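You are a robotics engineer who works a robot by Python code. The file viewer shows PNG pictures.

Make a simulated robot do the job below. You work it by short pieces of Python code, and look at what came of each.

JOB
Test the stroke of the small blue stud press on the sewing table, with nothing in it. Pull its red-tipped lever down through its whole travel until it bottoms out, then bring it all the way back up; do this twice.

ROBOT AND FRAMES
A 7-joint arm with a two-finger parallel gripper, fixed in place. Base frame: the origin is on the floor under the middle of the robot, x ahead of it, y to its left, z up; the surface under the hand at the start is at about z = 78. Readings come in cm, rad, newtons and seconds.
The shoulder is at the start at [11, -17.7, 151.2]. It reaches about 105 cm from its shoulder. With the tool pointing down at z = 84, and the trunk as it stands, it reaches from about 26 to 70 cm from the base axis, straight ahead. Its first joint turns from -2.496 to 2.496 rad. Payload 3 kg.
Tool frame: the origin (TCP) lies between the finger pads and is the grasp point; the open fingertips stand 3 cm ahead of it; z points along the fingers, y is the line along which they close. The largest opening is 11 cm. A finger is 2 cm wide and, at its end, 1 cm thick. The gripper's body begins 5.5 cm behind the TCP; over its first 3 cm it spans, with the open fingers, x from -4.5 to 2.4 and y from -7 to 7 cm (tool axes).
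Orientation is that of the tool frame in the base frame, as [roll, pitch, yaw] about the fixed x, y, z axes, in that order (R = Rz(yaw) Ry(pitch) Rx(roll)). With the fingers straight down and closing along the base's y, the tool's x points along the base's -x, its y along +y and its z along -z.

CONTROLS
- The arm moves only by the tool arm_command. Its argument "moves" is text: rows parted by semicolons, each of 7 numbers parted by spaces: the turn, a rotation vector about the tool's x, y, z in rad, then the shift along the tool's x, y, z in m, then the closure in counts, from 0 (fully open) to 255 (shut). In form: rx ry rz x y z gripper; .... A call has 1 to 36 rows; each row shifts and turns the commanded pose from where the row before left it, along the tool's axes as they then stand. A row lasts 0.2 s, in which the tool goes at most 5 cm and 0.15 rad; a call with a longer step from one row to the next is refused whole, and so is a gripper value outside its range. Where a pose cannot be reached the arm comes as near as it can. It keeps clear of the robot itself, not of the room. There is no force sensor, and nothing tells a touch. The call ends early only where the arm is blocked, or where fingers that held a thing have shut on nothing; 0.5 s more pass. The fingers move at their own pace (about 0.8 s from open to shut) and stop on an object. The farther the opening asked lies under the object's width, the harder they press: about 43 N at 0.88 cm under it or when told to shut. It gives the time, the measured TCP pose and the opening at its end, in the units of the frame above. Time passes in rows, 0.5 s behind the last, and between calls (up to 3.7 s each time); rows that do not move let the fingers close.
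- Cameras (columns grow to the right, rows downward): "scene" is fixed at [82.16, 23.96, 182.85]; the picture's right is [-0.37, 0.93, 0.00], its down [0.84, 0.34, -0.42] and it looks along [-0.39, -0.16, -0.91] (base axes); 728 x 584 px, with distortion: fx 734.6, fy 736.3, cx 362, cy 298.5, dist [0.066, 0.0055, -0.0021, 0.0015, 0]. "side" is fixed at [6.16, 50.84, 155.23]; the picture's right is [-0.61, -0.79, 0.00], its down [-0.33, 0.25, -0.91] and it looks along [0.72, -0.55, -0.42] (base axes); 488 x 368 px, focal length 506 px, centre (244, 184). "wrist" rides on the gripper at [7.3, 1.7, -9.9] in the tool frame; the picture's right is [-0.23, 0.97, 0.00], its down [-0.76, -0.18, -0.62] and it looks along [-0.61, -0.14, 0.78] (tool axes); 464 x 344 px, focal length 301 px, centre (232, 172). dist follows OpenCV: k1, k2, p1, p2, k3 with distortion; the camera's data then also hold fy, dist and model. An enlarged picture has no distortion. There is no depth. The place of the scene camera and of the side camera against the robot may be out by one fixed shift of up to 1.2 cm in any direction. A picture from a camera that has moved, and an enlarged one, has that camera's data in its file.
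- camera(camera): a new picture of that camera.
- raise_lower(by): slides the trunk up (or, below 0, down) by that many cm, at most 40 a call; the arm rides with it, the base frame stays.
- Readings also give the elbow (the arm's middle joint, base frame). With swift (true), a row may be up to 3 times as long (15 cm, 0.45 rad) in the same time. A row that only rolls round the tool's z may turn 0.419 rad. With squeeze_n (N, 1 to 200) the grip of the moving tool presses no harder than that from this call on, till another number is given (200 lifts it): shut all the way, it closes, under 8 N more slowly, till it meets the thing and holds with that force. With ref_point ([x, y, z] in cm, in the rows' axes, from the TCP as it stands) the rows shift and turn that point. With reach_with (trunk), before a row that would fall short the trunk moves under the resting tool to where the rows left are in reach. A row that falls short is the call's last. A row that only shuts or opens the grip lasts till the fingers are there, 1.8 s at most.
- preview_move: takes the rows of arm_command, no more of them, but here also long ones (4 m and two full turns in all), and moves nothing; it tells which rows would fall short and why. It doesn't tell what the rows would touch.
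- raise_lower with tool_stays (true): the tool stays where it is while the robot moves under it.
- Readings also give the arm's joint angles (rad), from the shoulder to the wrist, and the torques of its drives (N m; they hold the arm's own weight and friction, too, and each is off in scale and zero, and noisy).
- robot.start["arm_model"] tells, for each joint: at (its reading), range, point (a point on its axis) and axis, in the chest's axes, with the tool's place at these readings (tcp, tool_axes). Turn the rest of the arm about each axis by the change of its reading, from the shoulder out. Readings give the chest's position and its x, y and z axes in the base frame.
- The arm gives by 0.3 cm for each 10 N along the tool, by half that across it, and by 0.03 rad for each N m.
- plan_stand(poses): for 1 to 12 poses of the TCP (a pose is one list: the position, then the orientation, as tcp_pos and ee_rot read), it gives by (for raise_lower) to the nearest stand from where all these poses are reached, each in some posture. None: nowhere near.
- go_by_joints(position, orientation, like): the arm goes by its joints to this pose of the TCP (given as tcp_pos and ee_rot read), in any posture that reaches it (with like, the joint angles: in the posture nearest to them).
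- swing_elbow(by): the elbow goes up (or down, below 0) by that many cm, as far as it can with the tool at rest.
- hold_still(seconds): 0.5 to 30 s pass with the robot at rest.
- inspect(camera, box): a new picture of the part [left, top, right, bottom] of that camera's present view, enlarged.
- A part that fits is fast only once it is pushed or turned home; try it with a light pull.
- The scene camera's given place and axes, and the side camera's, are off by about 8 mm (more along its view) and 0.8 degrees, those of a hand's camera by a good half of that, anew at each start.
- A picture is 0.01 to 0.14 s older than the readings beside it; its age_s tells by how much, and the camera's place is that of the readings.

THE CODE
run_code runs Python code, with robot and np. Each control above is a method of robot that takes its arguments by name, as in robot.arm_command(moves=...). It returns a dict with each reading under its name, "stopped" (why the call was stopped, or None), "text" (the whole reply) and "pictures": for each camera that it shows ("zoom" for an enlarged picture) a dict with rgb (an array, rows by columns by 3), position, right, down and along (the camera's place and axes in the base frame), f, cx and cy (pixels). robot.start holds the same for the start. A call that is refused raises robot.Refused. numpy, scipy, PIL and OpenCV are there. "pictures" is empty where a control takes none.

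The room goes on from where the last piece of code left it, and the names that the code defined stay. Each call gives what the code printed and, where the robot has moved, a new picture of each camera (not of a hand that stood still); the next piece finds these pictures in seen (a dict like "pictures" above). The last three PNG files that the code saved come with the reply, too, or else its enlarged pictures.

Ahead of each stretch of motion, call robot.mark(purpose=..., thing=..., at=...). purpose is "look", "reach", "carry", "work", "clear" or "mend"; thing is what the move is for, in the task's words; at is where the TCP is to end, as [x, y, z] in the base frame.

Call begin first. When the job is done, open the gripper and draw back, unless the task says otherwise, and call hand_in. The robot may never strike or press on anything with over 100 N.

Request:
begin()

```text
The code runs in /workdir/runs/start0.
clock: 0.0
tcp_pos: [55.67, 30.55, 128.36]
ee_rot: [3.14, -0.002, -3.141]
grip_width: 10.99
joint angles: [-0.33, 0.653, -0.316, 0.028, 0.248, -0.663, 1.028]
joint torques: [-1.1, 18.34, 4.56, 4.7, -0.03, 0.13, -0.46]
elbow: [44.02, 12.03, 149.63]
trunk travel left (down, up): [-81.9, 7.1]
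chest position: [0.35, -0.04, 142.7]
chest axes: [[1.0, 0.0, -0.0019], [0.0, 1.0, -0.0002], [0.0019, 0.0002, 1.0]]
at 0 s; pictures: scene, wrist, side
```

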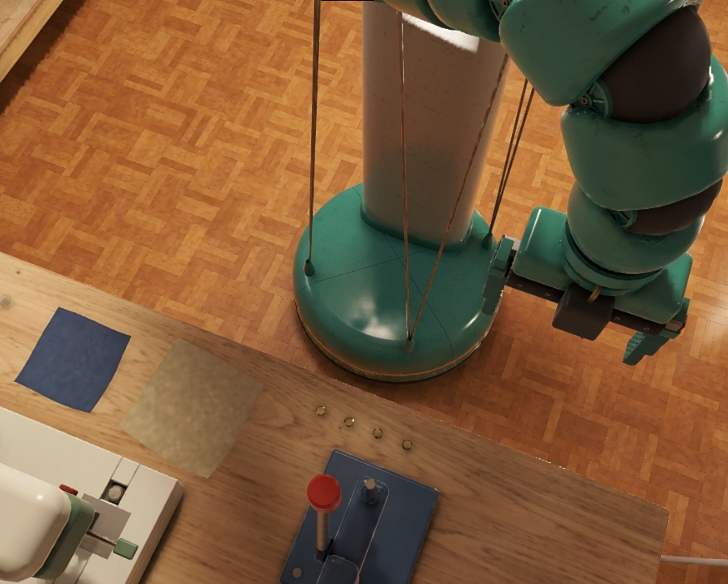

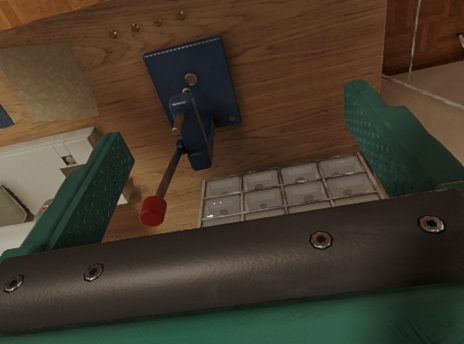

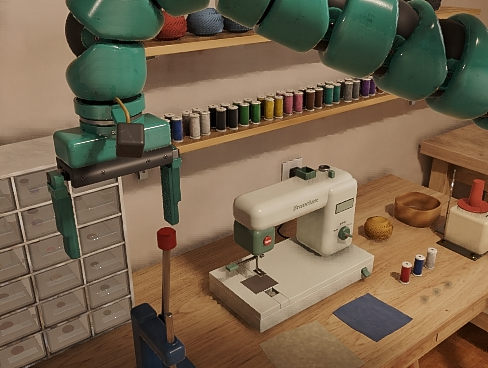

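```python
print(robot.start['text'])
print(robot.start['arm_model'])
for k,v in robot.start['pictures'].items():
    print(k,{a:b for a,b in v.items() if a!='rgb'})
a=robot.inspect(camera='scene',box=[260,420,460,584])
b=robot.inspect(camera='side',box=[100,210,240,368])
c=robot.inspect(camera='wrist',box=[110,20,270,240])
for z in (a,b,c):
    print(z['text'])
    print({k:(v if k!='rgb' else v.shape) for k,v in z['pictures']['zoom'].items()})
```

```text
clock: 0.0
tcp_pos: [55.67, 30.55, 128.36]
ee_rot: [3.14, -0.002, -3.141]
grip_width: 10.99
joint angles: [-0.33, 0.653, -0.316, 0.028, 0.248, -0.663, 1.028]
joint torques: [-1.1, 18.34, 4.56, 4.7, -0.03, 0.13, -0.46]
elbow: [44.02, 12.03, 149.63]
trunk travel left (down, up): [-81.9, 7.1]
chest position: [0.35, -0.04, 142.7]
chest axes: [[1.0, 0.0, -0.0019], [0.0, 1.0, -0.0002], [0.0019, 0.0002, 1.0]]
{'at': [-0.32952, 0.65328, -0.31643, 0.02793, 0.24714, -0.66323, 1.02835], 'range': [[-2.46091, 2.46091], [-0.41888, 0.64577], [-0.62832, 0.62832], [-0.29671, 0.64577], [-2.86234, 2.86234], [-0.68068, 0.68068], [-3.00197, 3.00197]], 'point': [[10.72, -17.74, 8.53], [20.44, -14.42, -6.83], [30.9, -8.7, -1.99], [43.88, 12.01, 7.0], [46.95, 17.11, 9.66], [55.08, 30.58, 5.37], [55.1, 30.58, -0.63]], 'axis': [[0.0019, 0.0002, -1.0], [0.971, -2.8385, 0.0014], [0.7209, 0.2457, -1.8493], [3.1137, -2.3431, 0.9025], [0.4707, 0.7825, 0.4077], [2.5692, -1.5489, 0.0068], [0.0026, -0.0001, -1.0]], 'slides': [False, False, False, False, False, False, False], 'tcp': [55.13, 30.58, -14.13], 'tool_axes': [[-1.0, 0.0001, -0.0026], [0.0001, 1.0, -0.0001], [0.0026, -0.0001, -1.0]]}
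scene {'position': array([ 82.16,  23.96, 182.85]), 'right': array([-0.3717,  0.9283,  0.    ]), 'down': array([ 0.8432,  0.3376, -0.4183]), 'along': array([-0.3883, -0.1555, -0.9083]), 'f': 734.6, 'cx': 362.0, 'cy': 298.5, 'fy': 736.3, 'dist': array([ 0.066 ,  0.0055, -0.0021,  0.0015,  0.    ]), 'model': 'radial', 'age_s': 0.031}
wrist {'position': array([ 48.49,  32.18, 138.31]), 'right': array([ 2.277e-01,  9.737e-01, -8.000e-04]), 'down': array([ 0.7618, -0.1776,  0.623 ]), 'along': array([ 0.6065, -0.1425, -0.7822]), 'f': 301.2, 'cx': 232.0, 'cy': 172.0, 'age_s': 0.037}
side {'position': array([  6.16,  50.84, 155.23]), 'right': array([-0.6088, -0.7933,  0.    ]), 'down': array([-0.3302,  0.2534, -0.9093]), 'along': array([ 0.7214, -0.5536, -0.4162]), 'f': 505.5, 'cx': 244.0, 'cy': 184.0, 'age_s': 0.053}
3.59 times; it has an f, cx and cy of its own
{'position': array([ 82.16,  23.96, 182.85]), 'right': array([-0.3717,  0.9283,  0.    ]), 'down': array([ 0.8432,  0.3376, -0.4183]), 'along': array([-0.3883, -0.1555, -0.9083]), 'f': 2638.3, 'cx': 371.3, 'cy': -434.5, 'age_s': 0.031, 'rgb': (581, 728, 3)}
2.33 times; it has an f, cx and cy of its own
{'position': array([  6.16,  50.84, 155.23]), 'right': array([-0.6088, -0.7933,  0.    ]), 'down': array([-0.3302,  0.2534, -0.9093]), 'along': array([ 0.7214, -0.5536, -0.4162]), 'f': 1177.5, 'cx': 416.4, 'cy': -60.6, 'age_s': 0.053, 'rgb': (368, 488, 3)}
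1.56 times; it has an f, cx and cy of its own
{'position': array([ 48.49,  32.18, 138.31]), 'right': array([ 2.277e-01,  9.737e-01, -8.000e-04]), 'down': array([ 0.7618, -0.1776,  0.623 ]), 'along': array([ 0.6065, -0.1425, -0.7822]), 'f': 470.9, 'cx': 297.7, 'cy': 237.7, 'age_s': 0.037, 'rgb': (344, 464, 3)}
at 0 s; pictures: 002_zoom.png, 003_zoom.png, 004_zoom.png
```

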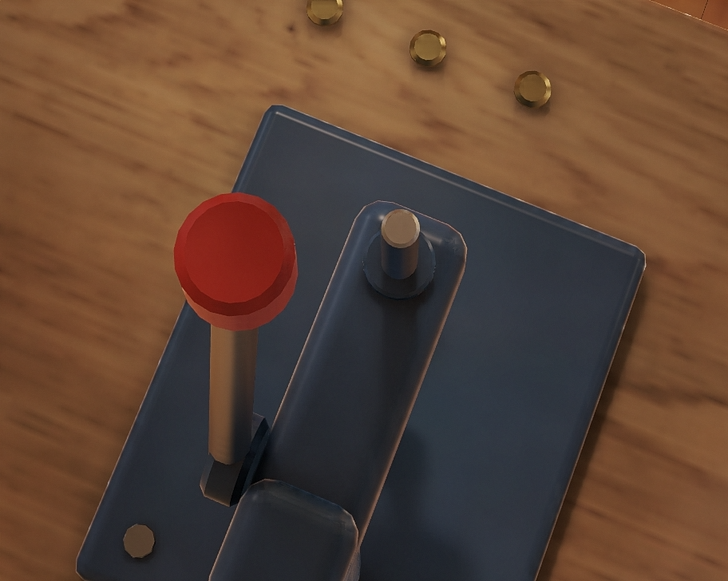

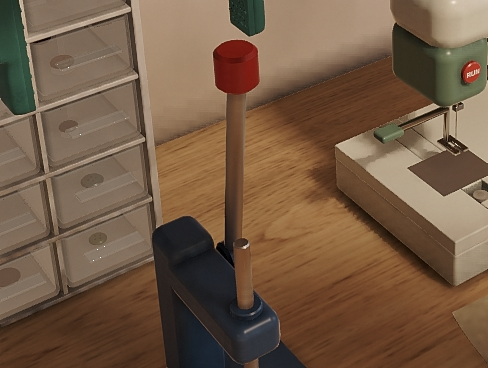

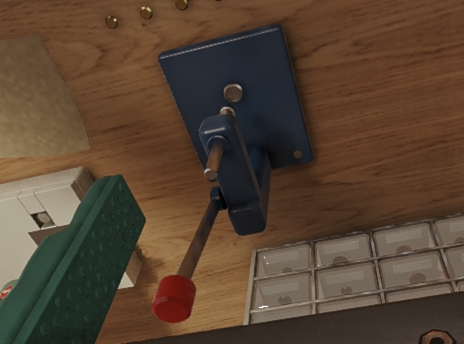

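```python
Z={}
Z['sc1']=a['pictures']['zoom'];Z['si1']=b['pictures']['zoom'];Z['wr1']=c['pictures']['zoom']
Z['wr2']=robot.inspect(camera='wrist',box=[140,70,240,175])['pictures']['zoom']
Z['wr3']=robot.inspect(camera='wrist',box=[115,135,235,235])['pictures']['zoom']
Z['si2']=robot.inspect(camera='side',box=[115,288,215,368])['pictures']['zoom']
```

```text
at 0 s; pictures: 005_zoom.png, 006_zoom.png, 007_zoom.png
```

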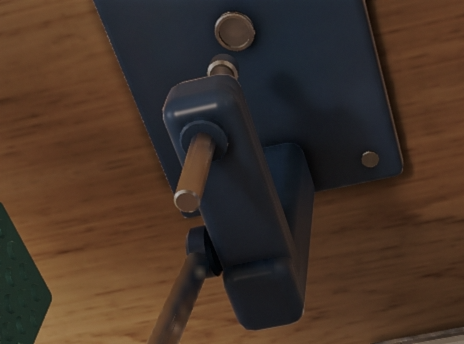

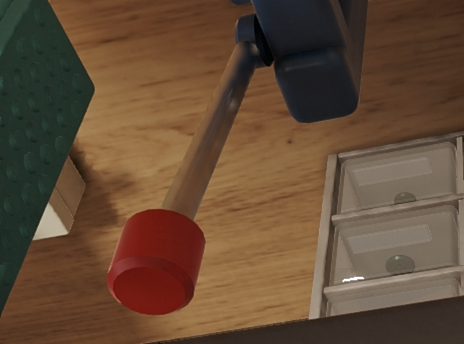

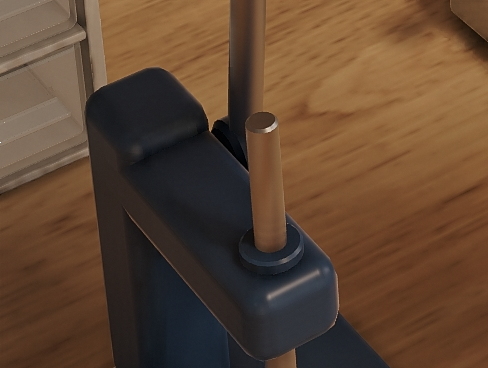

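```python
def ray(p,uv):
    d=p['along']+p['right']*(uv[0]-p['cx'])/p['f']+p['down']*(uv[1]-p['cy'])/p.get('fy',p['f'])
    return np.array(p['position'],float),d/np.linalg.norm(d)
def tri(*obs):
    A=np.zeros((3,3));B=np.zeros(3);rs=[]
    for p,uv in obs:
        o,d=ray(p,uv);M=np.eye(3)-np.outer(d,d);A+=M;B+=M@o;rs.append((o,M))
    x=np.linalg.solve(A,B)
    return x.round(2),[round(float(np.linalg.norm(M@(x-o))),2) for o,M in rs]
def proj(p,x):
    v=np.array(x,float)-p['position'];z=v@p['along']
    return np.array([p['cx']+p['f']*(v@p['right'])/z,p['cy']+p.get('fy',p['f'])*(v@p['down'])/z])
def onz(p,uv,z):
    o,d=ray(p,uv);return (o+d*(z-o[2])/d[2]).round(2)
def ony(p,uv,y):
    o,d=ray(p,uv);return (o+d*(y-o[1])/d[1]).round(2)
print('knob top',tri((Z['sc1'],(234,251)),(Z['si1'],(236,49)),(Z['wr3'],(149,290))))
print('ram top',tri((Z['sc1'],(400,227)),(Z['si2'],(261,121)),(Z['wr2'],(186,201))))
print('hub',tri((Z['sc1'],(236,463)),(Z['wr2'],(204,251))))
print('rod base',tri((Z['sc1'],(230,450)),(Z['wr2'],(198,260))))
print('base corner -y',tri((Z['sc1'],(274,106)),(Z['wr1'],(159,54))))
print('base corner +y',tri((Z['sc1'],(645,252)),(Z['wr1'],(283,25))))
print('studs',tri((Z['sc1'],(427,47)),(Z['wr1'],(182,3))))
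for uv in [(274,106),(645,252),(77,570),(139,540)]:print(onz(Z['sc1'],uv,79.5))
for uv in [(159,54),(283,25),(313,161),(233,93)]:print(onz(Z['wr1'],uv,79.5))
```

```text
knob top (array([ 72.16,  16.37, 113.4 ]), [0.4, 0.32, 0.43])
ram top (array([ 67.84,  19.27, 100.61]), [0.43, 0.52, 0.64])
hub (array([75.23, 16.61, 93.97]), [0.12, 0.12])
rod base (array([75.05, 16.42, 95.03]), [0.18, 0.18])
base corner -y (array([61.76, 11.97, 81.61]), [0.32, 0.32])
base corner +y (array([61.79, 27.05, 82.62]), [0.28, 0.28])
studs (array([57.3 , 16.57, 81.21]), [0.31, 0.31])
[61.17 11.42 79.5 ]
[61.08 26.87 79.5 ]
[79.66 11.33 79.5 ]
[77.87 13.02 79.5 ]
[62.39 11.52 79.5 ]
[62.61 27.06 79.5 ]
[81.09 26.73 79.5 ]
[69.1  18.79 79.5 ]
at 0 s; pictures: none, as the robot has not moved
```

```python
Z['sc2']=robot.inspect(camera='scene',box=[470,190,710,380])['pictures']['zoom']
Z['si3']=robot.inspect(camera='side',box=[20,130,210,273])['pictures']['zoom']
Z['si4']=robot.inspect(camera='side',box=[126,215,208,277])['pictures']['zoom']
```

```text
at 0 s; pictures: 008_zoom.png, 009_zoom.png, 010_zoom.png
```

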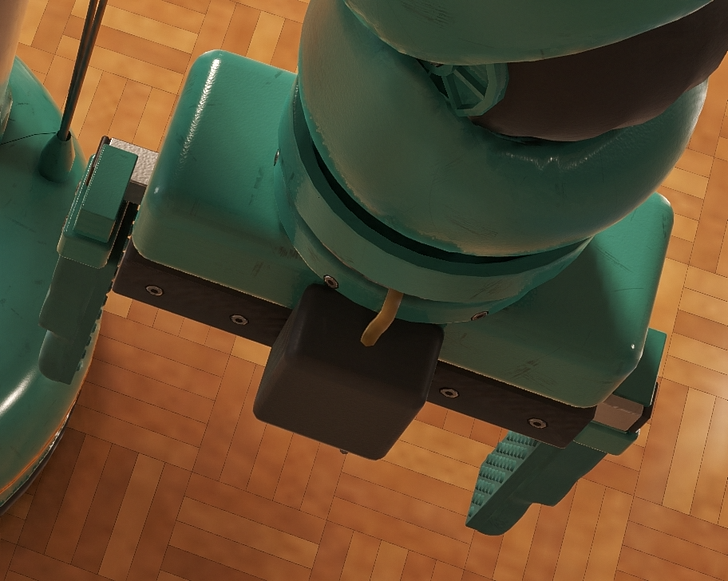

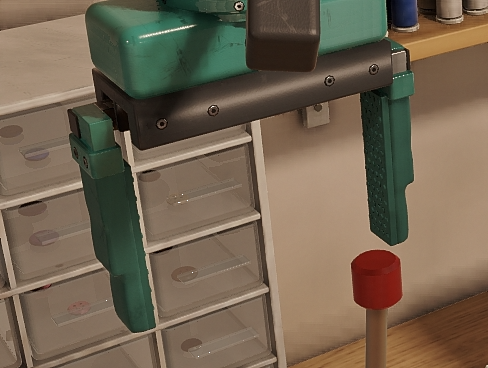

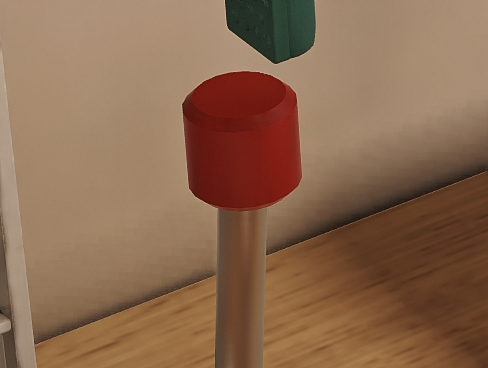

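```python
from scipy.spatial.transform import Rotation as Rot
from PIL import Image, ImageDraw
def Rm(e): return Rot.from_euler('xyz',e).as_matrix()
P0=np.array(robot.start['tcp_pos']);R0=Rm(robot.start['ee_rot'])
for n in ['sc2','si3']:
    for t in [(1,5.5,3),(-1,5.5,3),(1,-5.5,3),(-1,-5.5,3),(1,6.5,3),(-1,6.5,3),(1,-6.5,3),(-1,-6.5,3)]:
        print(n,t,proj(Z[n],P0+R0@np.array(t)).round(0))
W0=robot.start['pictures']['wrist'];S0=robot.start['pictures']['side']
for t in [(1,5.5,3),(-1,5.5,3),(1,-5.5,3),(-1,-5.5,3)]: print(t,proj(W0,P0+R0@np.array(t)).round(0))
print('cabinet foot',onz(W0,(203,180),78),onz(W0,(362,153),78),onz(S0,(135,321),78),tri((W0,(203,180)),(S0,(135,321))))
print('table corner',tri((W0,(382,75)),(S0,(135,321))))
def Rh(phi):
    # hand's back direction phi deg from vertical toward -x
    return Rot.from_euler('y',-phi,degrees=True).as_matrix()@np.diag([-1.,1,-1])
H=np.array([75.3,16.4,94.0]);L=18.2
def pose(th,delta,L=L):
    t=np.radians(th)
    return H+L*np.array([-np.sin(t),0,np.cos(t)]),Rh(th-delta)
for delta in [0,10,20,30,45]:
    ps=[]
    for th in [9,30,50,70,90,110,125]:
        p,R=pose(th,delta);ps.append([*map(float,p),*map(float,Rot.from_matrix(R).as_euler('xyz'))])
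    print(delta,robot.plan_stand(poses=ps)['text'])
```

```text
sc2 (1, 5.5, 3) [466. 514.]
sc2 (-1, 5.5, 3) [449. 580.]
sc2 (1, -5.5, 3) [ 77. 376.]
sc2 (-1, -5.5, 3) [ 55. 438.]
sc2 (1, 6.5, 3) [503. 527.]
sc2 (-1, 6.5, 3) [486. 593.]
sc2 (1, -6.5, 3) [ 42. 364.]
sc2 (-1, -6.5, 3) [ 20. 426.]
si3 (1, 5.5, 3) [160. 312.]
si3 (-1, 5.5, 3) [142. 292.]
si3 (1, -5.5, 3) [384. 236.]
si3 (-1, -5.5, 3) [364. 221.]
si3 (1, 6.5, 3) [137. 319.]
si3 (-1, 6.5, 3) [120. 300.]
si3 (1, -6.5, 3) [403. 230.]
si3 (-1, -6.5, 3) [382. 215.]
(1, 5.5, 3) [349.  80.]
(-1, 5.5, 3) [349. 120.]
(1, -5.5, 3) [120. 130.]
(-1, -5.5, 3) [137. 161.]
cabinet foot [96.14 13.2  78.  ] [96.68 53.38 78.  ] [95.11 14.26 78.  ] (array([99.02, 12.35, 74.5 ]), [0.28, 0.28])
table corner (array([ 52.4 ,  35.74, 120.64]), [4.97, 4.97])
0 by: -20.0
10 by: None
20 by: None
30 by: None
45 by: None
at 0 s; pictures: scene, wrist, side
```

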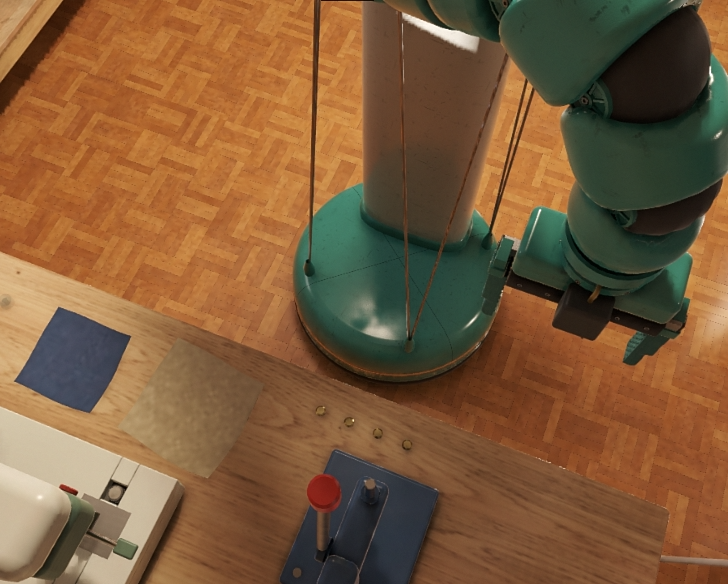

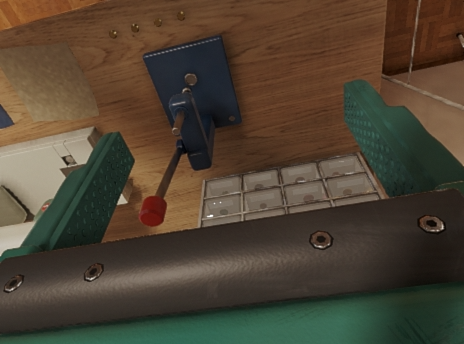

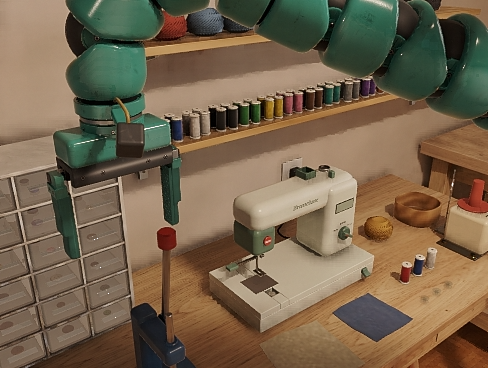

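```python
import warnings;warnings.filterwarnings('ignore')
def P6(p,R): return [*map(float,p),*map(float,Rot.from_matrix(R).as_euler('xyz'))]
for delta in [0,5,10,20,30]:
    out=[]
    for th in [9,30,60,89,110,125]:
        p,R=pose(th,delta)
        out.append((th,robot.plan_stand(poses=[P6(p,R)])['by']))
    print(delta,out)
def rows(p,R,way,g):
    out=[]
    for i,(p1,R1) in enumerate(way):
        rv=Rot.from_matrix(R.T@R1).as_rotvec();d=R.T@(np.array(p1)-p)/100
        gi=g[i] if hasattr(g,'__len__') else g
        out.append(' '.join('%.5f'%x for x in (*rv,*d))+' %d'%gi);p,R=np.array(p1),R1
    return '; '.join(out)
way=[pose(9,0,27),pose(9,0)]+[pose(t,0) for t in range(19,125,10)]
r=robot.preview_move(moves=rows(P0,R0,way,0));print(r['text'])
print('ram bottom',ony(Z['wr2'],(222,68),19.2),'ram top',ony(Z['wr2'],(186,201),19.2))
o,d=ray(Z['wr2'],(222,68));print(o+d*(68.3-o[0])/d[0])
o,d=ray(Z['wr2'],(235,33));print(o+d*(68.3-o[0])/d[0])
o,d=ray(Z['wr2'],(186,201));print(o+d*(68.3-o[0])/d[0])
```

```text
0 [(9, -10.0), (30, 0.0), (60, 0.0), (89, -10.0), (110, -20.0), (125, -30.0)]
5 [(9, -10.0), (30, 0.0), (60, 0.0), (89, -10.0), (110, -20.0), (125, -30.0)]
10 [(9, None), (30, 0.0), (60, 0.0), (89, 0.0), (110, -20.0), (125, -30.0)]
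20 [(9, None), (30, 0.0), (60, 0.0), (89, 0.0), (110, -10.0), (125, -30.0)]
30 [(9, None), (30, 0.0), (60, 0.0), (89, 0.0), (110, -10.0), (125, -20.0)]
would fall short: row 4, 5, 6, 7, 8, 9, 10, 11, 12, 13 (row 4: joint 2, 3 at its end (1 is at the shoulder); short by 3.0 cm and 0.157 rad; the last pose is in reach with the trunk moved by -15.0 cm; with reach_with the robot looks for a place from which the rows are in reach)
ram bottom [68.31 19.2  86.97] ram top [ 68.47  19.2  100.8 ]
[68.3        19.2091796  87.01011427]
[68.3        19.4055845  82.13879216]
[ 68.3         19.30923185 101.11333284]
at 0 s; pictures: scene, wrist, side
```

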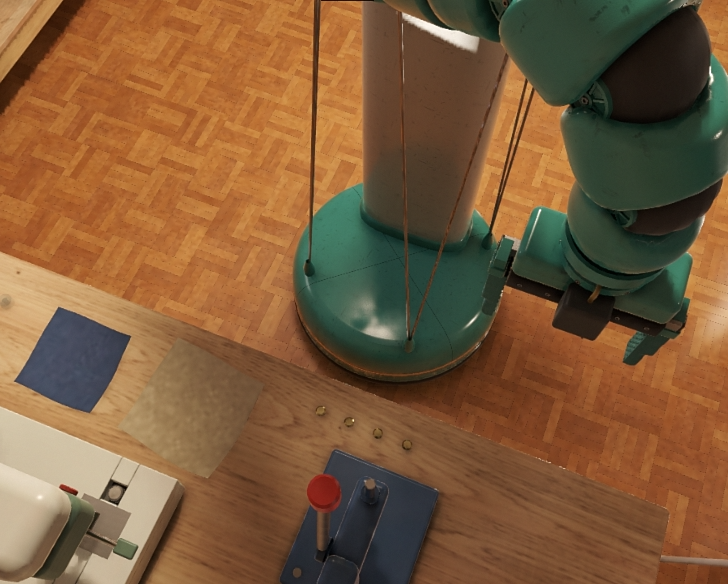

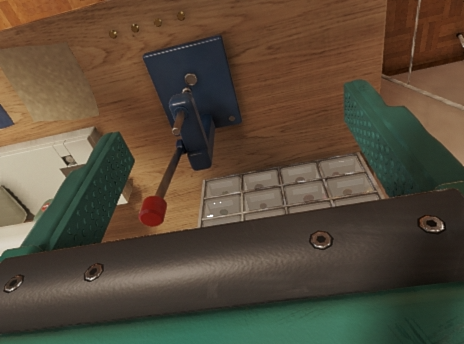

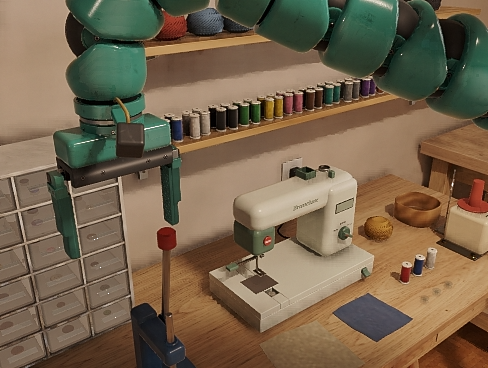

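```python
for delta in [-10,0,5]:
  for dz in [15,20,25,30,35]:
    way=[pose(9,delta,27),pose(9,delta)]+[pose(t,delta) for t in range(15,131,5)]
    way=[(p+[0,0,dz],R) for p,R in way]
    r=robot.preview_move(moves=rows(P0,R0,way,0));print(delta,dz,r['text'][:260])
print({i+3:t for i,t in enumerate(range(15,131,5))})
SC=robot.start['pictures']['scene']
print('table edge',onz(SC,(350,386),78),onz(SC,(666,510),78),onz(W0,(100,3),78))
```

```text
-10 15 would fall short: row 24, 25, 26 (row 24: the arm can't take that pose from this posture; short by 0.4 cm and 0.017 rad; the last pose is in reach with the trunk moved by -10.0 cm; with reach_with the robot looks for a place from which the rows are in reach)
-10 20 would fall short: row 1, 26 (row 1: joint 2, 6 at its end (1 is at the shoulder); short by 17.1 cm and 0.227 rad; the last pose is in reach with the trunk moved by -5.0 cm; with reach_with the robot looks for a place from which the rows are in reach)
-10 25 would fall short: row 1, 2, 5, 6, 7, 8, 9, 10, 11, 12, 13, 14, 15, 16, 17, 18, 19, 20, 21, 22, 23, 24, 25, 26 (row 1: joint 2, 6 at its end (1 is at the shoulder); short by 22.5 cm and 0.279 rad; another posture of the arm reaches the last pose; with reach_wit
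-10 30 would fall short: row 1, 2, 3, 4, 5, 6, 7, 8, 9, 10, 11, 12, 13, 14, 15, 16, 17, 18, 19, 20, 21, 22, 23, 24, 25, 26 (row 1: joint 2, 6 at its end (1 is at the shoulder); short by 26.8 cm and 0.279 rad; another posture of the arm reaches the last pose; with rea
-10 35 would fall short: row 1, 2, 3, 4, 5, 6, 7, 8, 9, 10, 11, 12, 13, 14, 15, 16, 17, 18, 19, 20, 21, 22, 23, 24, 25, 26 (row 1: joint 2, 6 at its end (1 is at the shoulder); short by 30.9 cm and 0.297 rad; another posture of the arm reaches the last pose; with rea
0 15 would fall short: row 1, 26 (row 1: joint 2, 6 at its end (1 is at the shoulder); short by 6.7 cm and 0.052 rad; the last pose is in reach with the trunk moved by -5.0 cm; with reach_with the robot looks for a place from which the rows are in reach)
0 20 would fall short: row 1, 2, 6, 7, 8, 9, 10, 11, 12, 13, 14, 15, 16, 17, 18, 19, 20, 21, 22, 23, 24, 25, 26 (row 1: joint 2, 6 at its end (1 is at the shoulder); short by 18.3 cm and 0.105 rad; another posture of the arm reaches the last pose; with reach_with t
0 25 would fall short: row 1, 2, 6, 7, 8, 9, 10, 11, 12, 13, 14, 15, 16, 17, 18, 19, 20, 21, 22, 23, 24, 25, 26 (row 1: joint 2, 6 at its end (1 is at the shoulder); short by 23.1 cm and 0.14 rad; another posture of the arm reaches the last pose; with reach_with th
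0 30 would fall short: row 1, 2, 3, 4, 5, 6, 7, 8, 9, 10, 11, 12, 13, 14, 15, 16, 17, 18, 19, 20, 21, 22, 23, 24, 25, 26 (row 1: joint 2, 6 at its end (1 is at the shoulder); short by 27.1 cm and 0.14 rad; another posture of the arm reaches the last pose; with reac
0 35 would fall short: row 1, 2, 3, 4, 5, 6, 7, 8, 9, 10, 11, 12, 13, 14, 15, 16, 17, 18, 19, 20, 21, 22, 23, 24, 25, 26 (row 1: joint 2, 6 at its end (1 is at the shoulder); short by 31.3 cm and 0.14 rad; another posture of the arm reaches the last pose; with reac
5 15 would fall short: row 1, 2, 7, 8, 9, 10, 11, 12, 13, 14, 15, 16, 17, 26 (row 1: joint 2, 6 at its end (1 is at the shoulder); short by 12.2 cm and 0.052 rad; the last pose is in reach with the trunk moved by -5.0 cm; with reach_with the robot looks for a place
5 20 would fall short: row 1, 2, 7, 8, 9, 10, 11, 12, 13, 14, 15, 16, 17, 18, 19, 20, 21, 22, 23, 24 (row 1: joint 2, 6 at its end (1 is at the shoulder); short by 19.2 cm and 0.052 rad; another posture of the arm reaches the last pose; with reach_with the robot lo
5 25 would fall short: row 1, 2, 3, 4, 7, 8, 9, 10, 11, 12, 13, 14, 15, 16, 17, 18, 19, 20, 21, 22, 23, 24, 25, 26 (row 1: joint 2, 6 at its end (1 is at the shoulder); short by 23.3 cm and 0.052 rad; another posture of the arm reaches the last pose; with reach_wit
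5 30 would fall short: row 1, 2, 3, 4, 5, 6, 7, 8, 9, 10, 11, 12, 13, 14, 15, 16, 17, 18, 19, 20, 21, 22, 23, 24, 25, 26 (row 1: joint 2, 6 at its end (1 is at the shoulder); short by 27.3 cm and 0.07 rad; another posture of the arm reaches the last pose; with reac
5 35 would fall short: row 1, 2, 3, 4, 5, 6, 7, 8, 9, 10, 11, 12, 13, 14, 15, 16, 17, 18, 19, 20, 21, 22, 23, 24, 25, 26 (row 1: joint 2, 6 at its end (1 is at the shoulder); short by 31.4 cm and 0.07 rad; another posture of the arm reaches the last pose; with reac
{3: 15, 4: 20, 5: 25, 6: 30, 7: 35, 8: 40, 9: 45, 10: 50, 11: 55, 12: 60, 13: 65, 14: 70, 15: 75, 16: 80, 17: 85, 18: 90, 19: 95, 20: 100, 21: 105, 22: 110, 23: 115, 24: 120, 25: 125, 26: 130}
table edge [51.29  9.67 78.  ] [51.58 57.16 78.  ] [52.72  7.15 78.  ]
at 0 s; pictures: scene, wrist, side
```

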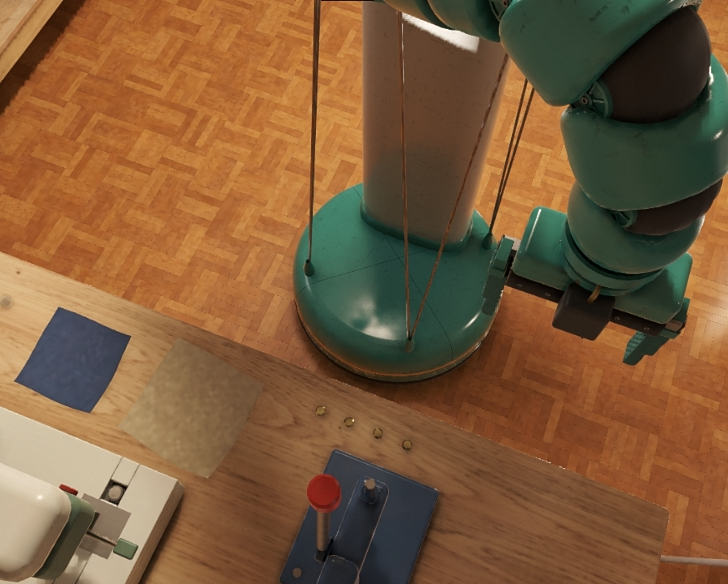

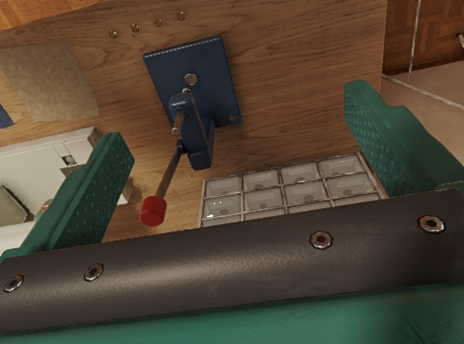

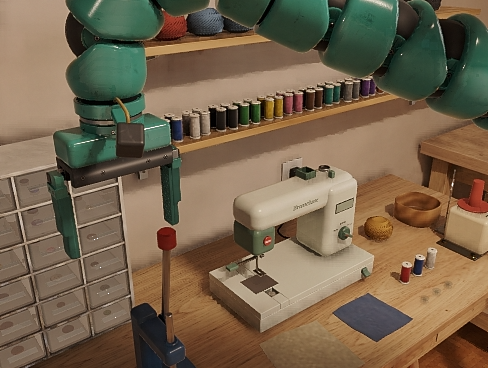

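```python
from scipy.spatial.transform import Slerp
RZ=Rot.from_euler('z',-90,degrees=True).as_matrix()
def pose(th,H=None,L=None):
    H=globals()['H'] if H is None else H; L=globals()['L'] if L is None else L
    t=np.radians(th)
    return H+L*np.array([-np.sin(t),0,np.cos(t)]),Rh(th)@RZ
print(pose(9))
def ease(n,a=0.25):
    t=(np.arange(n)+.5)/n;v=np.minimum(1,np.minimum(t,1-t)/a);v=np.sin(v*np.pi/2);return np.cumsum(v)/v.sum()
def line(p,R,p1,R1,n):
    s=Slerp([0,1],Rot.from_matrix([R,R1]))
    return [(p+(p1-p)*u,s(min(u,1)).as_matrix()) for u in ease(n)]
for dz in [10,12,13,14,15,16]:
    up=np.array([0,0,dz]);p,R=pose(9)
    way=line(P0,R0,p+up,R,6)+[(pose(t)[0]+up,pose(t)[1]) for t in [7]+list(range(20,121,10))+list(range(110,9,-10))+[7]]
    print(dz,len(way),robot.preview_move(moves=rows(P0,R0,way,0))['text'][:250])
```

```text
(array([ 72.45289274,  16.4       , 111.9759278 ]), array([[-2.19310867e-16, -9.87688341e-01,  1.56434465e-01],
       [-1.00000000e+00,  2.22044605e-16,  0.00000000e+00],
       [-3.47354290e-17, -1.56434465e-01, -9.87688341e-01]]))
10 30 would fall short: row 18 (row 18: the arm can't take that pose from this posture; short by 0.5 cm and 0.035 rad; another posture of the arm reaches the last pose; with reach_with the robot looks for a place from which the rows are in reach)
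12 30 every row is in reach
13 30 every row is in reach
14 30 every row is in reach
15 30 every row is in reach
16 30 would fall short: row 9 (row 9: joint 3, 6 at its end (1 is at the shoulder); short by 1.7 cm and 0.087 rad; another posture of the arm reaches the last pose; with reach_with the robot looks for a place from which the rows are in reach)
at 0 s; pictures: scene, wrist, side
```

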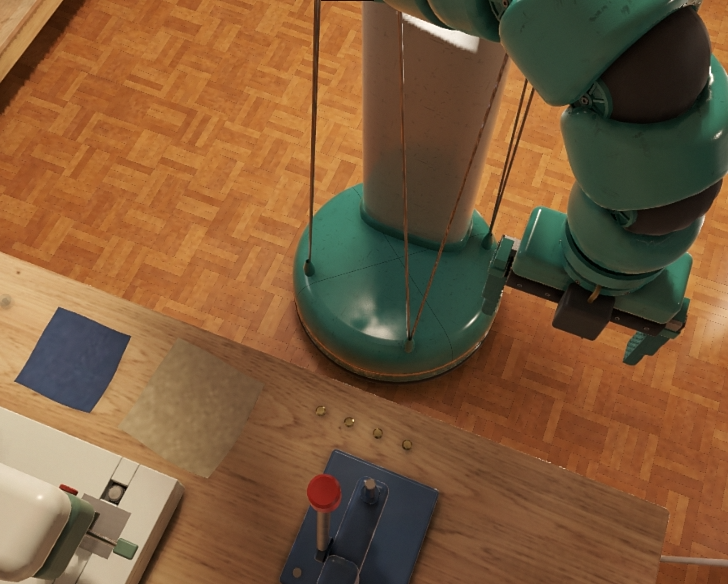

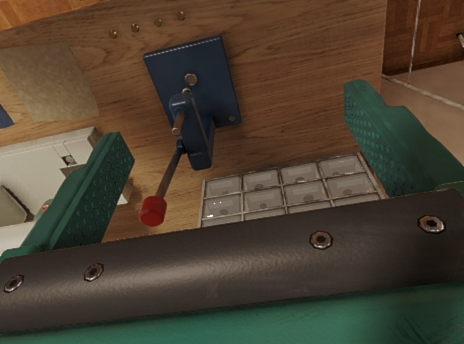

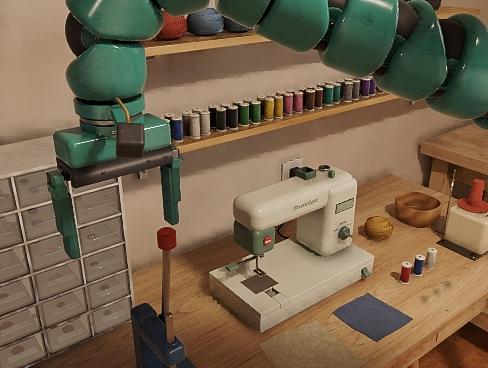

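```python
LOG=[]
def show(r,tag=''):
    print(tag,'t',r['clock'],'tcp',r['tcp_pos'],'rot',r['ee_rot'],'w',r['grip_width'],'stopped',r['stopped'])
p,R=pose(9);p1=p+[0,0,12]
mv=rows(P0,R0,line(P0,R0,p1,R,14),0)
print(robot.preview_move(moves=mv)['text'])
robot.mark(purpose='reach',thing='red-tipped lever of the stud press',at=[float(x) for x in p])
r=robot.arm_command(moves=mv);print(r['text']);print(list(r.keys()))
CP,CR=p1,R
```

```text
every row is in reach
clock: 4.0
tcp_pos: [72.23, 16.5, 124.01]
ee_rot: [-2.981, 0.002, -1.573]
grip_width: 10.99
joint angles: [-0.058, 0.595, -0.323, 0.061, 0.023, -0.621, -0.859]
joint torques: [-0.98, 18.85, 3.65, 3.99, -0.31, 0.33, -0.43]
elbow: [51.66, 2.24, 144.12]
joints allow a turn about the tool's z of: [3.84, -2.094]
trunk travel left (down, up): [-81.9, 7.1]
chest position: [0.3, -0.12, 142.85]
chest axes: [[1.0, 0.0, -0.0022], [0.0, 1.0, 0.0004], [0.0022, -0.0004, 1.0]]
['stopped', 'text', 'clock', 'tcp_pos', 'ee_rot', 'grip_width', 'joint angles', 'joint torques', 'elbow', "joints allow a turn about the tool's z of", 'trunk travel left (down, up)', 'chest position', 'chest axes', 'pictures']
at 4 s; pictures: scene, wrist, side
```

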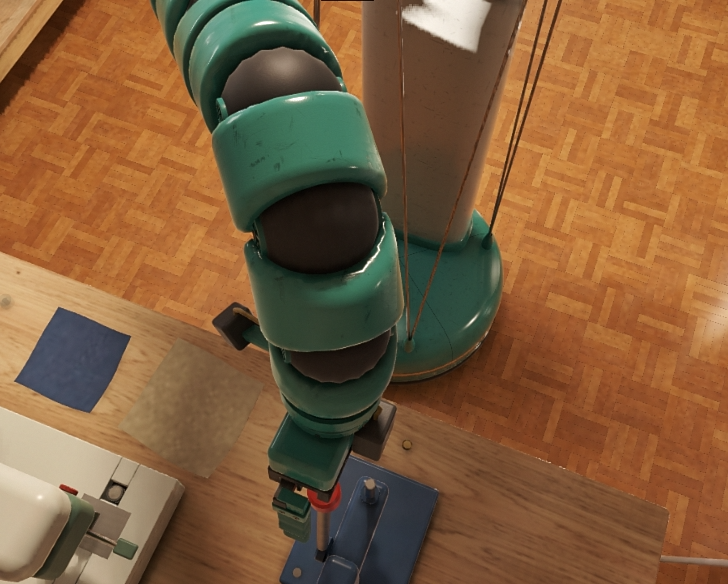

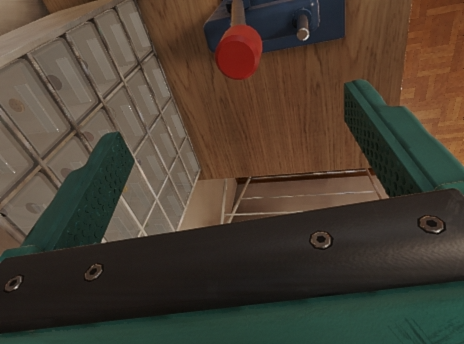

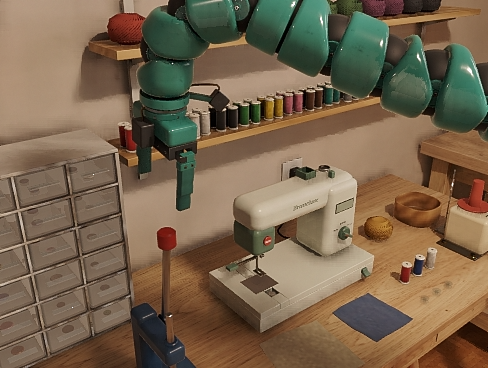

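```python
r1=r
Z['wr4']=robot.inspect(camera='wrist',box=[195,0,350,115])['pictures']['zoom']
Z['si5']=robot.inspect(camera='side',box=[100,130,250,260])['pictures']['zoom']
Z['sc3']=robot.inspect(camera='scene',box=[250,450,400,580])['pictures']['zoom']
print(proj(Z['wr4'],(72.16,16.37,113.4)),proj(Z['wr4'],(68.2,19.25,100.7)))
```

```text
[196.67695532 206.40961627] [359.19263403 122.94898477]
at 4 s; pictures: 075_zoom.png, 076_zoom.png, 077_zoom.png
```

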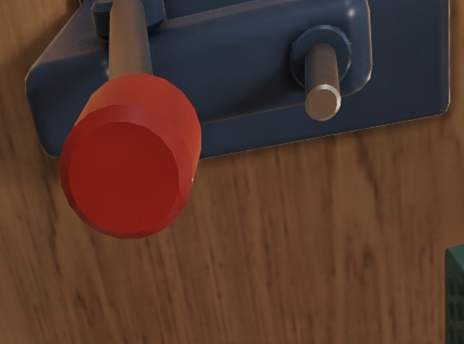

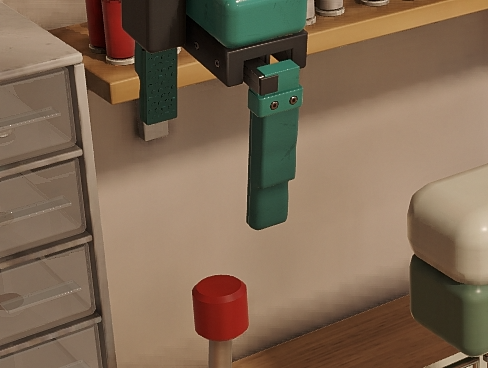

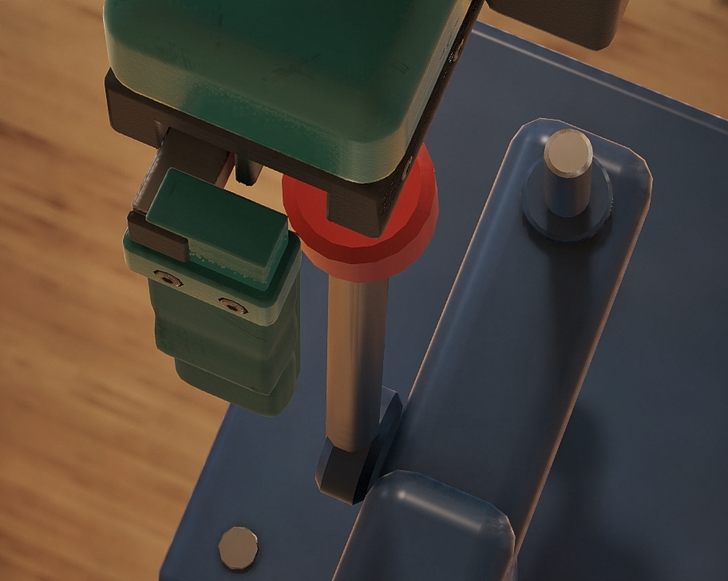

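```python
from scipy.optimize import least_squares
def tp(r): return np.array(r['tcp_pos'],float),Rm(r['ee_rot'])
POSE={'wr1':tp(robot.start),'wr2':tp(robot.start),'wr3':tp(robot.start),'wr4':tp(r1),'wr0':tp(robot.start)}
Z['wr0']=W0
OBS=[('knob','sc1',(234,251)),('knob','si4',(238,94)),('knob','wr3',(150,290)),('knob','wr4',(122,173)),
('ram','sc1',(400,227)),('ram','si2',(261,121)),('ram','wr2',(186,201)),('ram','wr4',(322,103)),
('c+','sc1',(645,252)),('c+','wr1',(283,25)),('c+','wr4',(449,109)),
('c-','sc1',(274,106)),('c-','wr1',(159,54)),
('stud','sc1',(427,47)),('stud','wr1',(182,3)),
('stud2','sc1',(324,9)),('stud2','wr1',(146,12)),
]
TOOLOBS=[(tp(robot.start),(1,5.5,3),'si3',(157,327)),(tp(robot.start),(1,-5.5,3),'si3',(392,245)),(tp(robot.start),(-1,-5.5,3),'si3',(370,231)),
(tp(robot.start),(-1,5.5,3),'sc2',(466,526)),(tp(robot.start),(-1,-5.5,3),'sc2',(72,384)),
(tp(r1),(0,6.5,3),'si5',(268,228)),(tp(r1),(0,-5.5,3),'si5',(159,122)),
(tp(r1),(0,-6.5,3),'sc3',(226,401)),
(tp(robot.start),(1,5.5,3),'wr0',(345,83)),(tp(robot.start),(-1,5.5,3),'wr0',(345,120)),(tp(robot.start),(1,-5.5,3),'wr0',(118,132)),(tp(robot.start),(-1,-5.5,3),'wr0',(135,161))]
def corr(p,kind,x,ps=None):
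    i={'sc':0,'si':6,'wr':12}[kind];t=x[i:i+3];w=x[i+3:i+6]
    A=np.array([p['right'],p['down'],p['along']]).T
    A2=A@Rot.from_rotvec(w).as_matrix()
    q=dict(p);q['position']=p['position']+A@t;q['right'],q['down'],q['along']=A2.T
    return q
def ba():
    names=sorted({o[0] for o in OBS})
    x0=np.concatenate([np.zeros(18)]+[tri(*[(Z[c],uv) for n,c,uv in OBS if n==m])[0] for m in names])
    def res(x,verbose=False):
        out=[]
        for i,(st,sr) in enumerate([(.7,.012),(.7,.012),(.35,.007)]):
            out+=list(x[6*i:6*i+3]/st)+list(x[6*i+3:6*i+6]/sr)
        for n,c,uv in OBS:
            X=x[18+3*names.index(n):][:3];q=corr(Z[c],c[:2],x)
            e=(proj(q,X)-uv)/q['f']*np.linalg.norm(X-q['position']);out+=list(e/0.08)
            if verbose:print(n,c,e.round(2))
        for (p,R),t,c,uv in TOOLOBS:
            X=p+R@np.array(t);q=corr(Z[c],c[:2],x)
            e=(proj(q,X)-uv)/q['f']*np.linalg.norm(X-q['position']);out+=list(e/0.15)
            if verbose:print(t,c,e.round(2))
        return np.array(out)
    s=least_squares(res,x0);res(s.x,True)
    sd=np.sqrt(np.diag(np.linalg.inv(s.jac.T@s.jac)))
    print(s.x[:18].reshape(3,6).round(3))
    pts={n:s.x[18+3*i:21+3*i] for i,n in enumerate(names)}
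    for i,n in enumerate(names):print(n,pts[n].round(2),sd[18+3*i:21+3*i].round(2))
    return s.x[:18],pts
CAL,PTS=ba()
def C(n): return corr(Z[n],n[:2],CAL)
print('rod base',tri((C('sc1'),(231,447)),(C('wr2'),(198,262)),(C('wr4'),(127,5))))
print('hub',tri((C('sc1'),(236,460)),(C('wr2'),(204,251))))
```

```text
knob sc1 [-0.08  0.04]
knob si4 [0.03 0.09]
knob wr3 [-0.08  0.02]
knob wr4 [0.03 0.12]
ram sc1 [-0.01  0.04]
ram si2 [-0.01 -0.06]
ram wr2 [ 0.08 -0.01]
ram wr4 [ 0.08 -0.07]
c+ sc1 [0.1  0.05]
c+ wr1 [-0.15 -0.03]
c+ wr4 [-0.05  0.03]
c- sc1 [-0.02 -0.03]
c- wr1 [0.03 0.  ]
stud sc1 [0. 0.]
stud wr1 [-0. -0.]
stud2 sc1 [-0.06 -0.07]
stud2 wr1 [0.08 0.01]
(1, 5.5, 3) si3 [ 0.13 -0.06]
(1, -5.5, 3) si3 [-0.15  0.07]
(-1, -5.5, 3) si3 [-0.12 -0.04]
(-1, 5.5, 3) sc2 [-0.07 -0.03]
(-1, -5.5, 3) sc2 [0.06 0.07]
(0, 6.5, 3) si5 [ 0.01 -0.11]
(0, -5.5, 3) si5 [0.05 0.03]
(0, -6.5, 3) sc3 [ 0.24 -0.11]
(1, 5.5, 3) wr0 [ 0.04 -0.14]
(-1, 5.5, 3) wr0 [ 0.04 -0.03]
(1, -5.5, 3) wr0 [-0.06 -0.13]
(-1, -5.5, 3) wr0 [-0.04  0.  ]
[[-1.350e-01  1.093e+00 -9.480e-01 -5.000e-03 -9.000e-03  1.000e-03]
 [-6.730e-01 -2.920e-01  1.284e+00  1.000e-03  5.000e-03  3.000e-03]
 [ 2.770e-01 -1.340e-01  7.000e-03 -9.000e-03 -7.000e-03  0.000e+00]]
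c+ [63.05 26.7  79.06] [0.1  0.09 0.47]
c- [63.01 10.92 78.41] [0.13 0.18 0.51]
knob [ 73.71  15.79 112.68] [0.07 0.07 0.13]
ram [69.28 18.81 99.8 ] [0.07 0.07 0.2 ]
stud [58.34 15.69 77.62] [0.14 0.17 0.55]
stud2 [58.33 11.09 77.36] [0.14 0.19 0.54]
rod base (array([76.68, 15.73, 93.18]), [0.15, 0.08, 0.11])
hub (array([76.9 , 15.93, 91.98]), [0.15, 0.15])
at 4 s; pictures: none, as the robot has not moved
```

```python
H=np.array([76.9,15.8,92.2]);L=19.2
for dz in [11,12,13,14]:
    up=np.array([0,0,dz])
    way=[(pose(t)[0]+up,pose(t)[1]) for t in [8.7,7]+list(range(20,111,10))+list(range(100,9,-10))+[7]]
    print(dz,len(way),robot.preview_move(moves=rows(CP,CR,way,0))['text'][:250])
print(pose(8.7)[0])
```

```text
11 23 every row is in reach
12 23 every row is in reach
13 23 every row is in reach
14 23 every row is in reach
[ 73.99579225  15.8        111.17908263]
at 4 s; pictures: scene, wrist, side
```

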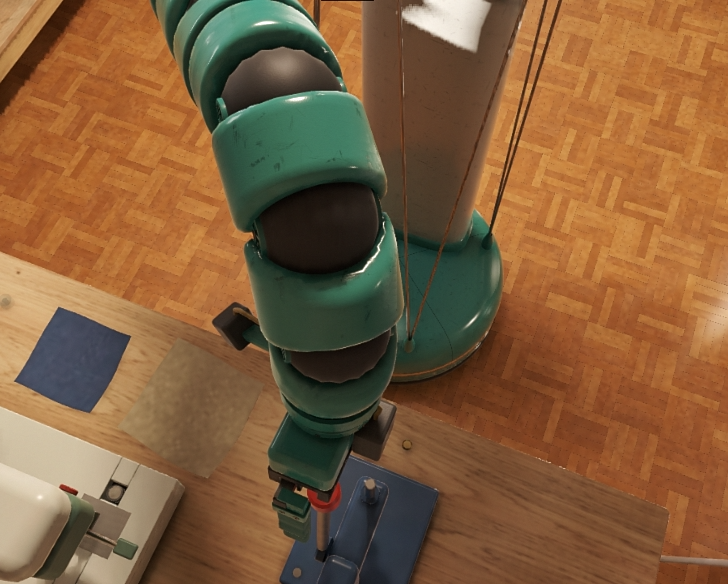

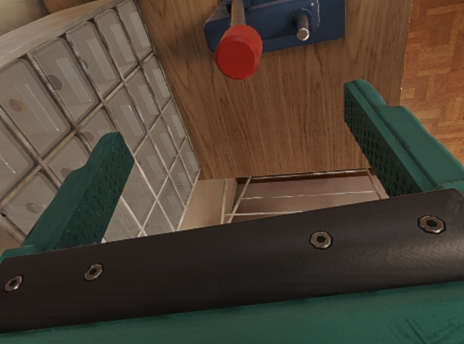

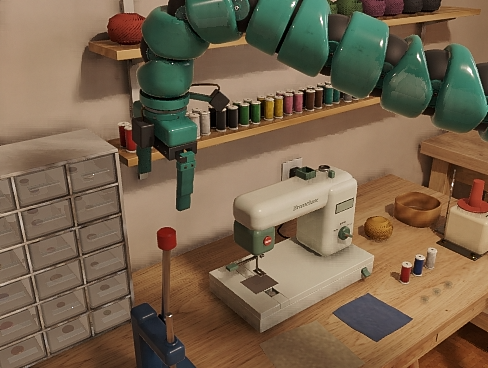

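```python
robot.mark(purpose='reach',thing='red-tipped lever of the stud press',at=[73.9,15.8,111.2])
r2=robot.raise_lower(by=-12);print(r2['text'])
Z['wr5']=robot.inspect(camera='wrist',box=[175,0,335,120])['pictures']['zoom']
Z['wr6']=robot.inspect(camera='wrist',box=[80,70,320,250])['pictures']['zoom']
POSE['wr5']=POSE['wr6']=tp(r2)
print(proj(C('wr5'),H),proj(C('wr5'),PTS['ram']),proj(C('wr6'),PTS['knob']))
```

```text
clock: 5.9
tcp_pos: [72.32, 16.65, 112.07]
ee_rot: [-2.981, 0.002, -1.573]
grip_width: 10.99
joint angles: [-0.065, 0.597, -0.318, 0.059, 0.026, -0.62, -0.86]
joint torques: [-0.99, 18.8, 3.82, 4.38, -0.32, 0.16, -0.43]
elbow: [51.82, 2.58, 132.77]
trunk travel left (down, up): [-69.9, 19.1]
chest position: [0.24, -0.09, 130.72]
chest axes: [[1.0, 0.0, -0.0022], [0.0, 1.0, 0.0003], [0.0022, -0.0003, 1.0]]
[120.39175479  88.84542859] [371.65906658 239.35474443] [210.33260818 189.92816812]
at 6 s; pictures: scene, wrist, side, 084_zoom.png, 085_zoom.png
```

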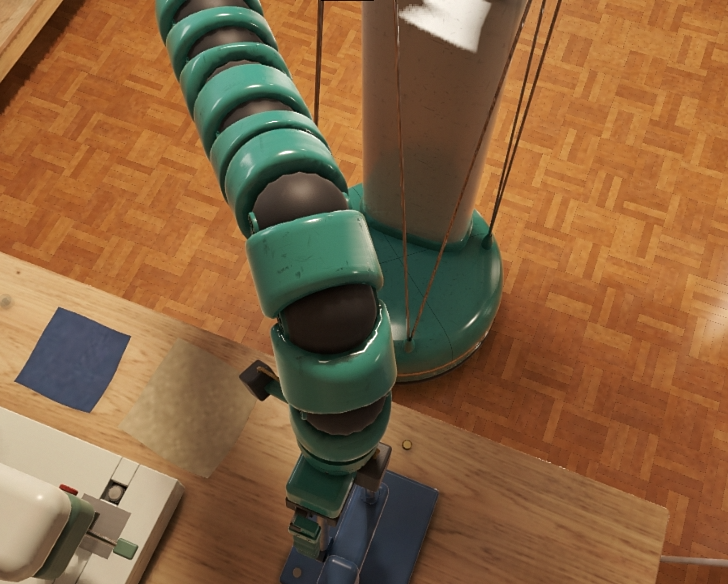

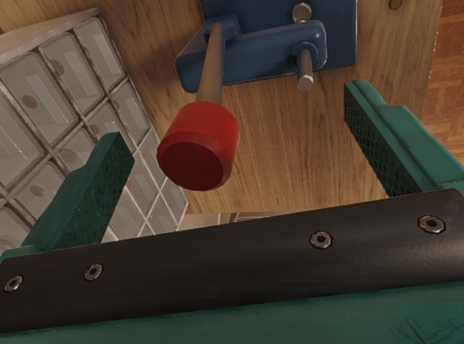

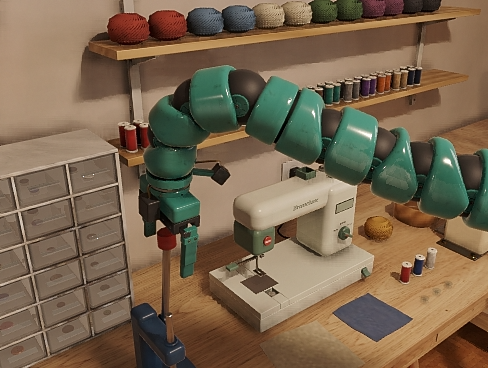

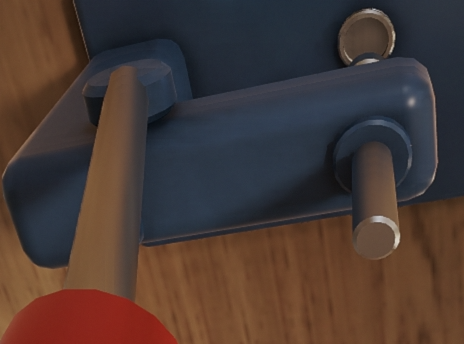

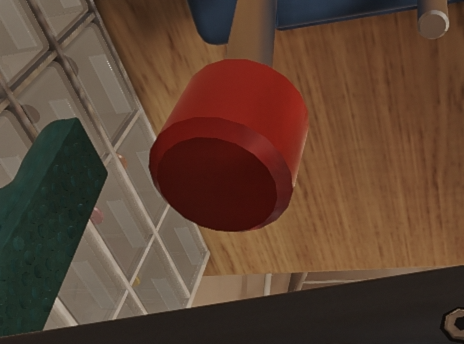

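```python
OBS+=[('knob','wr6',(217,184)),('ram','wr5',(375,239)),('anvil','wr5',(366,39)),('anvil','wr2',(234,32))]
CAL,PTS=ba()
Z['wr7']=robot.inspect(camera='wrist',box=[182,0,260,58])['pictures']['zoom']
def bright(im,g=0.55): return (255*(im/255.)**g).astype(np.uint8)
def crop(n,box,s,pts=(),g=.55):
    im=Image.fromarray(bright(Z[n]['rgb'],g)).crop(box).resize((int((box[2]-box[0])*s),int((box[3]-box[1])*s)),Image.BICUBIC)
    d=ImageDraw.Draw(im)
    for X in pts:
        u=(proj(C(n),X)+.5-box[:2])*s;d.ellipse([u[0]-1,u[1]-1,u[0]+1,u[1]+1],fill=(255,255,0))
    return im
def sheet(ims,name):
    W=sum(i.width for i in ims);Hh=max(i.height for i in ims);o=Image.new('RGB',(W,Hh));x=0
    for i in ims:o.paste(i,(x,0));x+=i.width
    o.save(name)
sheet([crop('wr7',(100,40,340,280),2),crop('sc3',(290,370,450,530),3),crop('wr2',(165,210,245,290),6)],'hub.png')
```

```text
knob sc1 [-0.08  0.04]
knob si4 [0.04 0.1 ]
knob wr3 [-0.06  0.01]
knob wr4 [0.08 0.09]
ram sc1 [-0.01  0.03]
ram si2 [-0.01 -0.05]
ram wr2 [ 0.08 -0.  ]
ram wr4 [ 0.11 -0.05]
c+ sc1 [0.1  0.06]
c+ wr1 [-0.17 -0.04]
c+ wr4 [-0.05  0.04]
c- sc1 [-0.02 -0.03]
c- wr1 [0.03 0.  ]
stud sc1 [0. 0.]
stud wr1 [-0. -0.]
stud2 sc1 [-0.06 -0.07]
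stud2 wr1 [0.08 0.01]
knob wr6 [-0.07  0.05]
ram wr5 [-0.04 -0.02]
anvil wr5 [-0.  0.]
anvil wr2 [-0. -0.]
(1, 5.5, 3) si3 [ 0.14 -0.07]
(1, -5.5, 3) si3 [-0.15  0.06]
(-1, -5.5, 3) si3 [-0.13 -0.04]
(-1, 5.5, 3) sc2 [-0.07 -0.03]
(-1, -5.5, 3) sc2 [0.05 0.07]
(0, 6.5, 3) si5 [-0.01 -0.14]
(0, -5.5, 3) si5 [ 0.03 -0.  ]
(0, -6.5, 3) sc3 [ 0.25 -0.09]
(1, 5.5, 3) wr0 [ 0.05 -0.14]
(-1, 5.5, 3) wr0 [ 0.05 -0.04]
(1, -5.5, 3) wr0 [-0.02 -0.12]
(-1, -5.5, 3) wr0 [0. 0.]
[[-1.640e-01  1.105e+00 -9.470e-01 -4.000e-03 -8.000e-03  2.000e-03]
 [-6.970e-01 -3.950e-01  1.198e+00 -1.000e-03  5.000e-03  3.000e-03]
 [ 2.410e-01 -9.000e-02 -2.700e-02 -7.000e-03 -6.000e-03  2.000e-03]]
anvil [69.19 18.72 80.17] [0.08 0.08 0.33]
c+ [62.99 26.71 78.82] [0.08 0.08 0.37]
c- [62.94 10.89 78.2 ] [0.12 0.15 0.42]
knob [ 73.68  15.76 112.61] [0.07 0.06 0.11]
ram [69.24 18.8  99.74] [0.06 0.06 0.15]
stud [58.26 15.67 77.39] [0.11 0.14 0.45]
stud2 [58.24 11.07 77.13] [0.12 0.16 0.45]
at 6 s; pictures: hub.png
```

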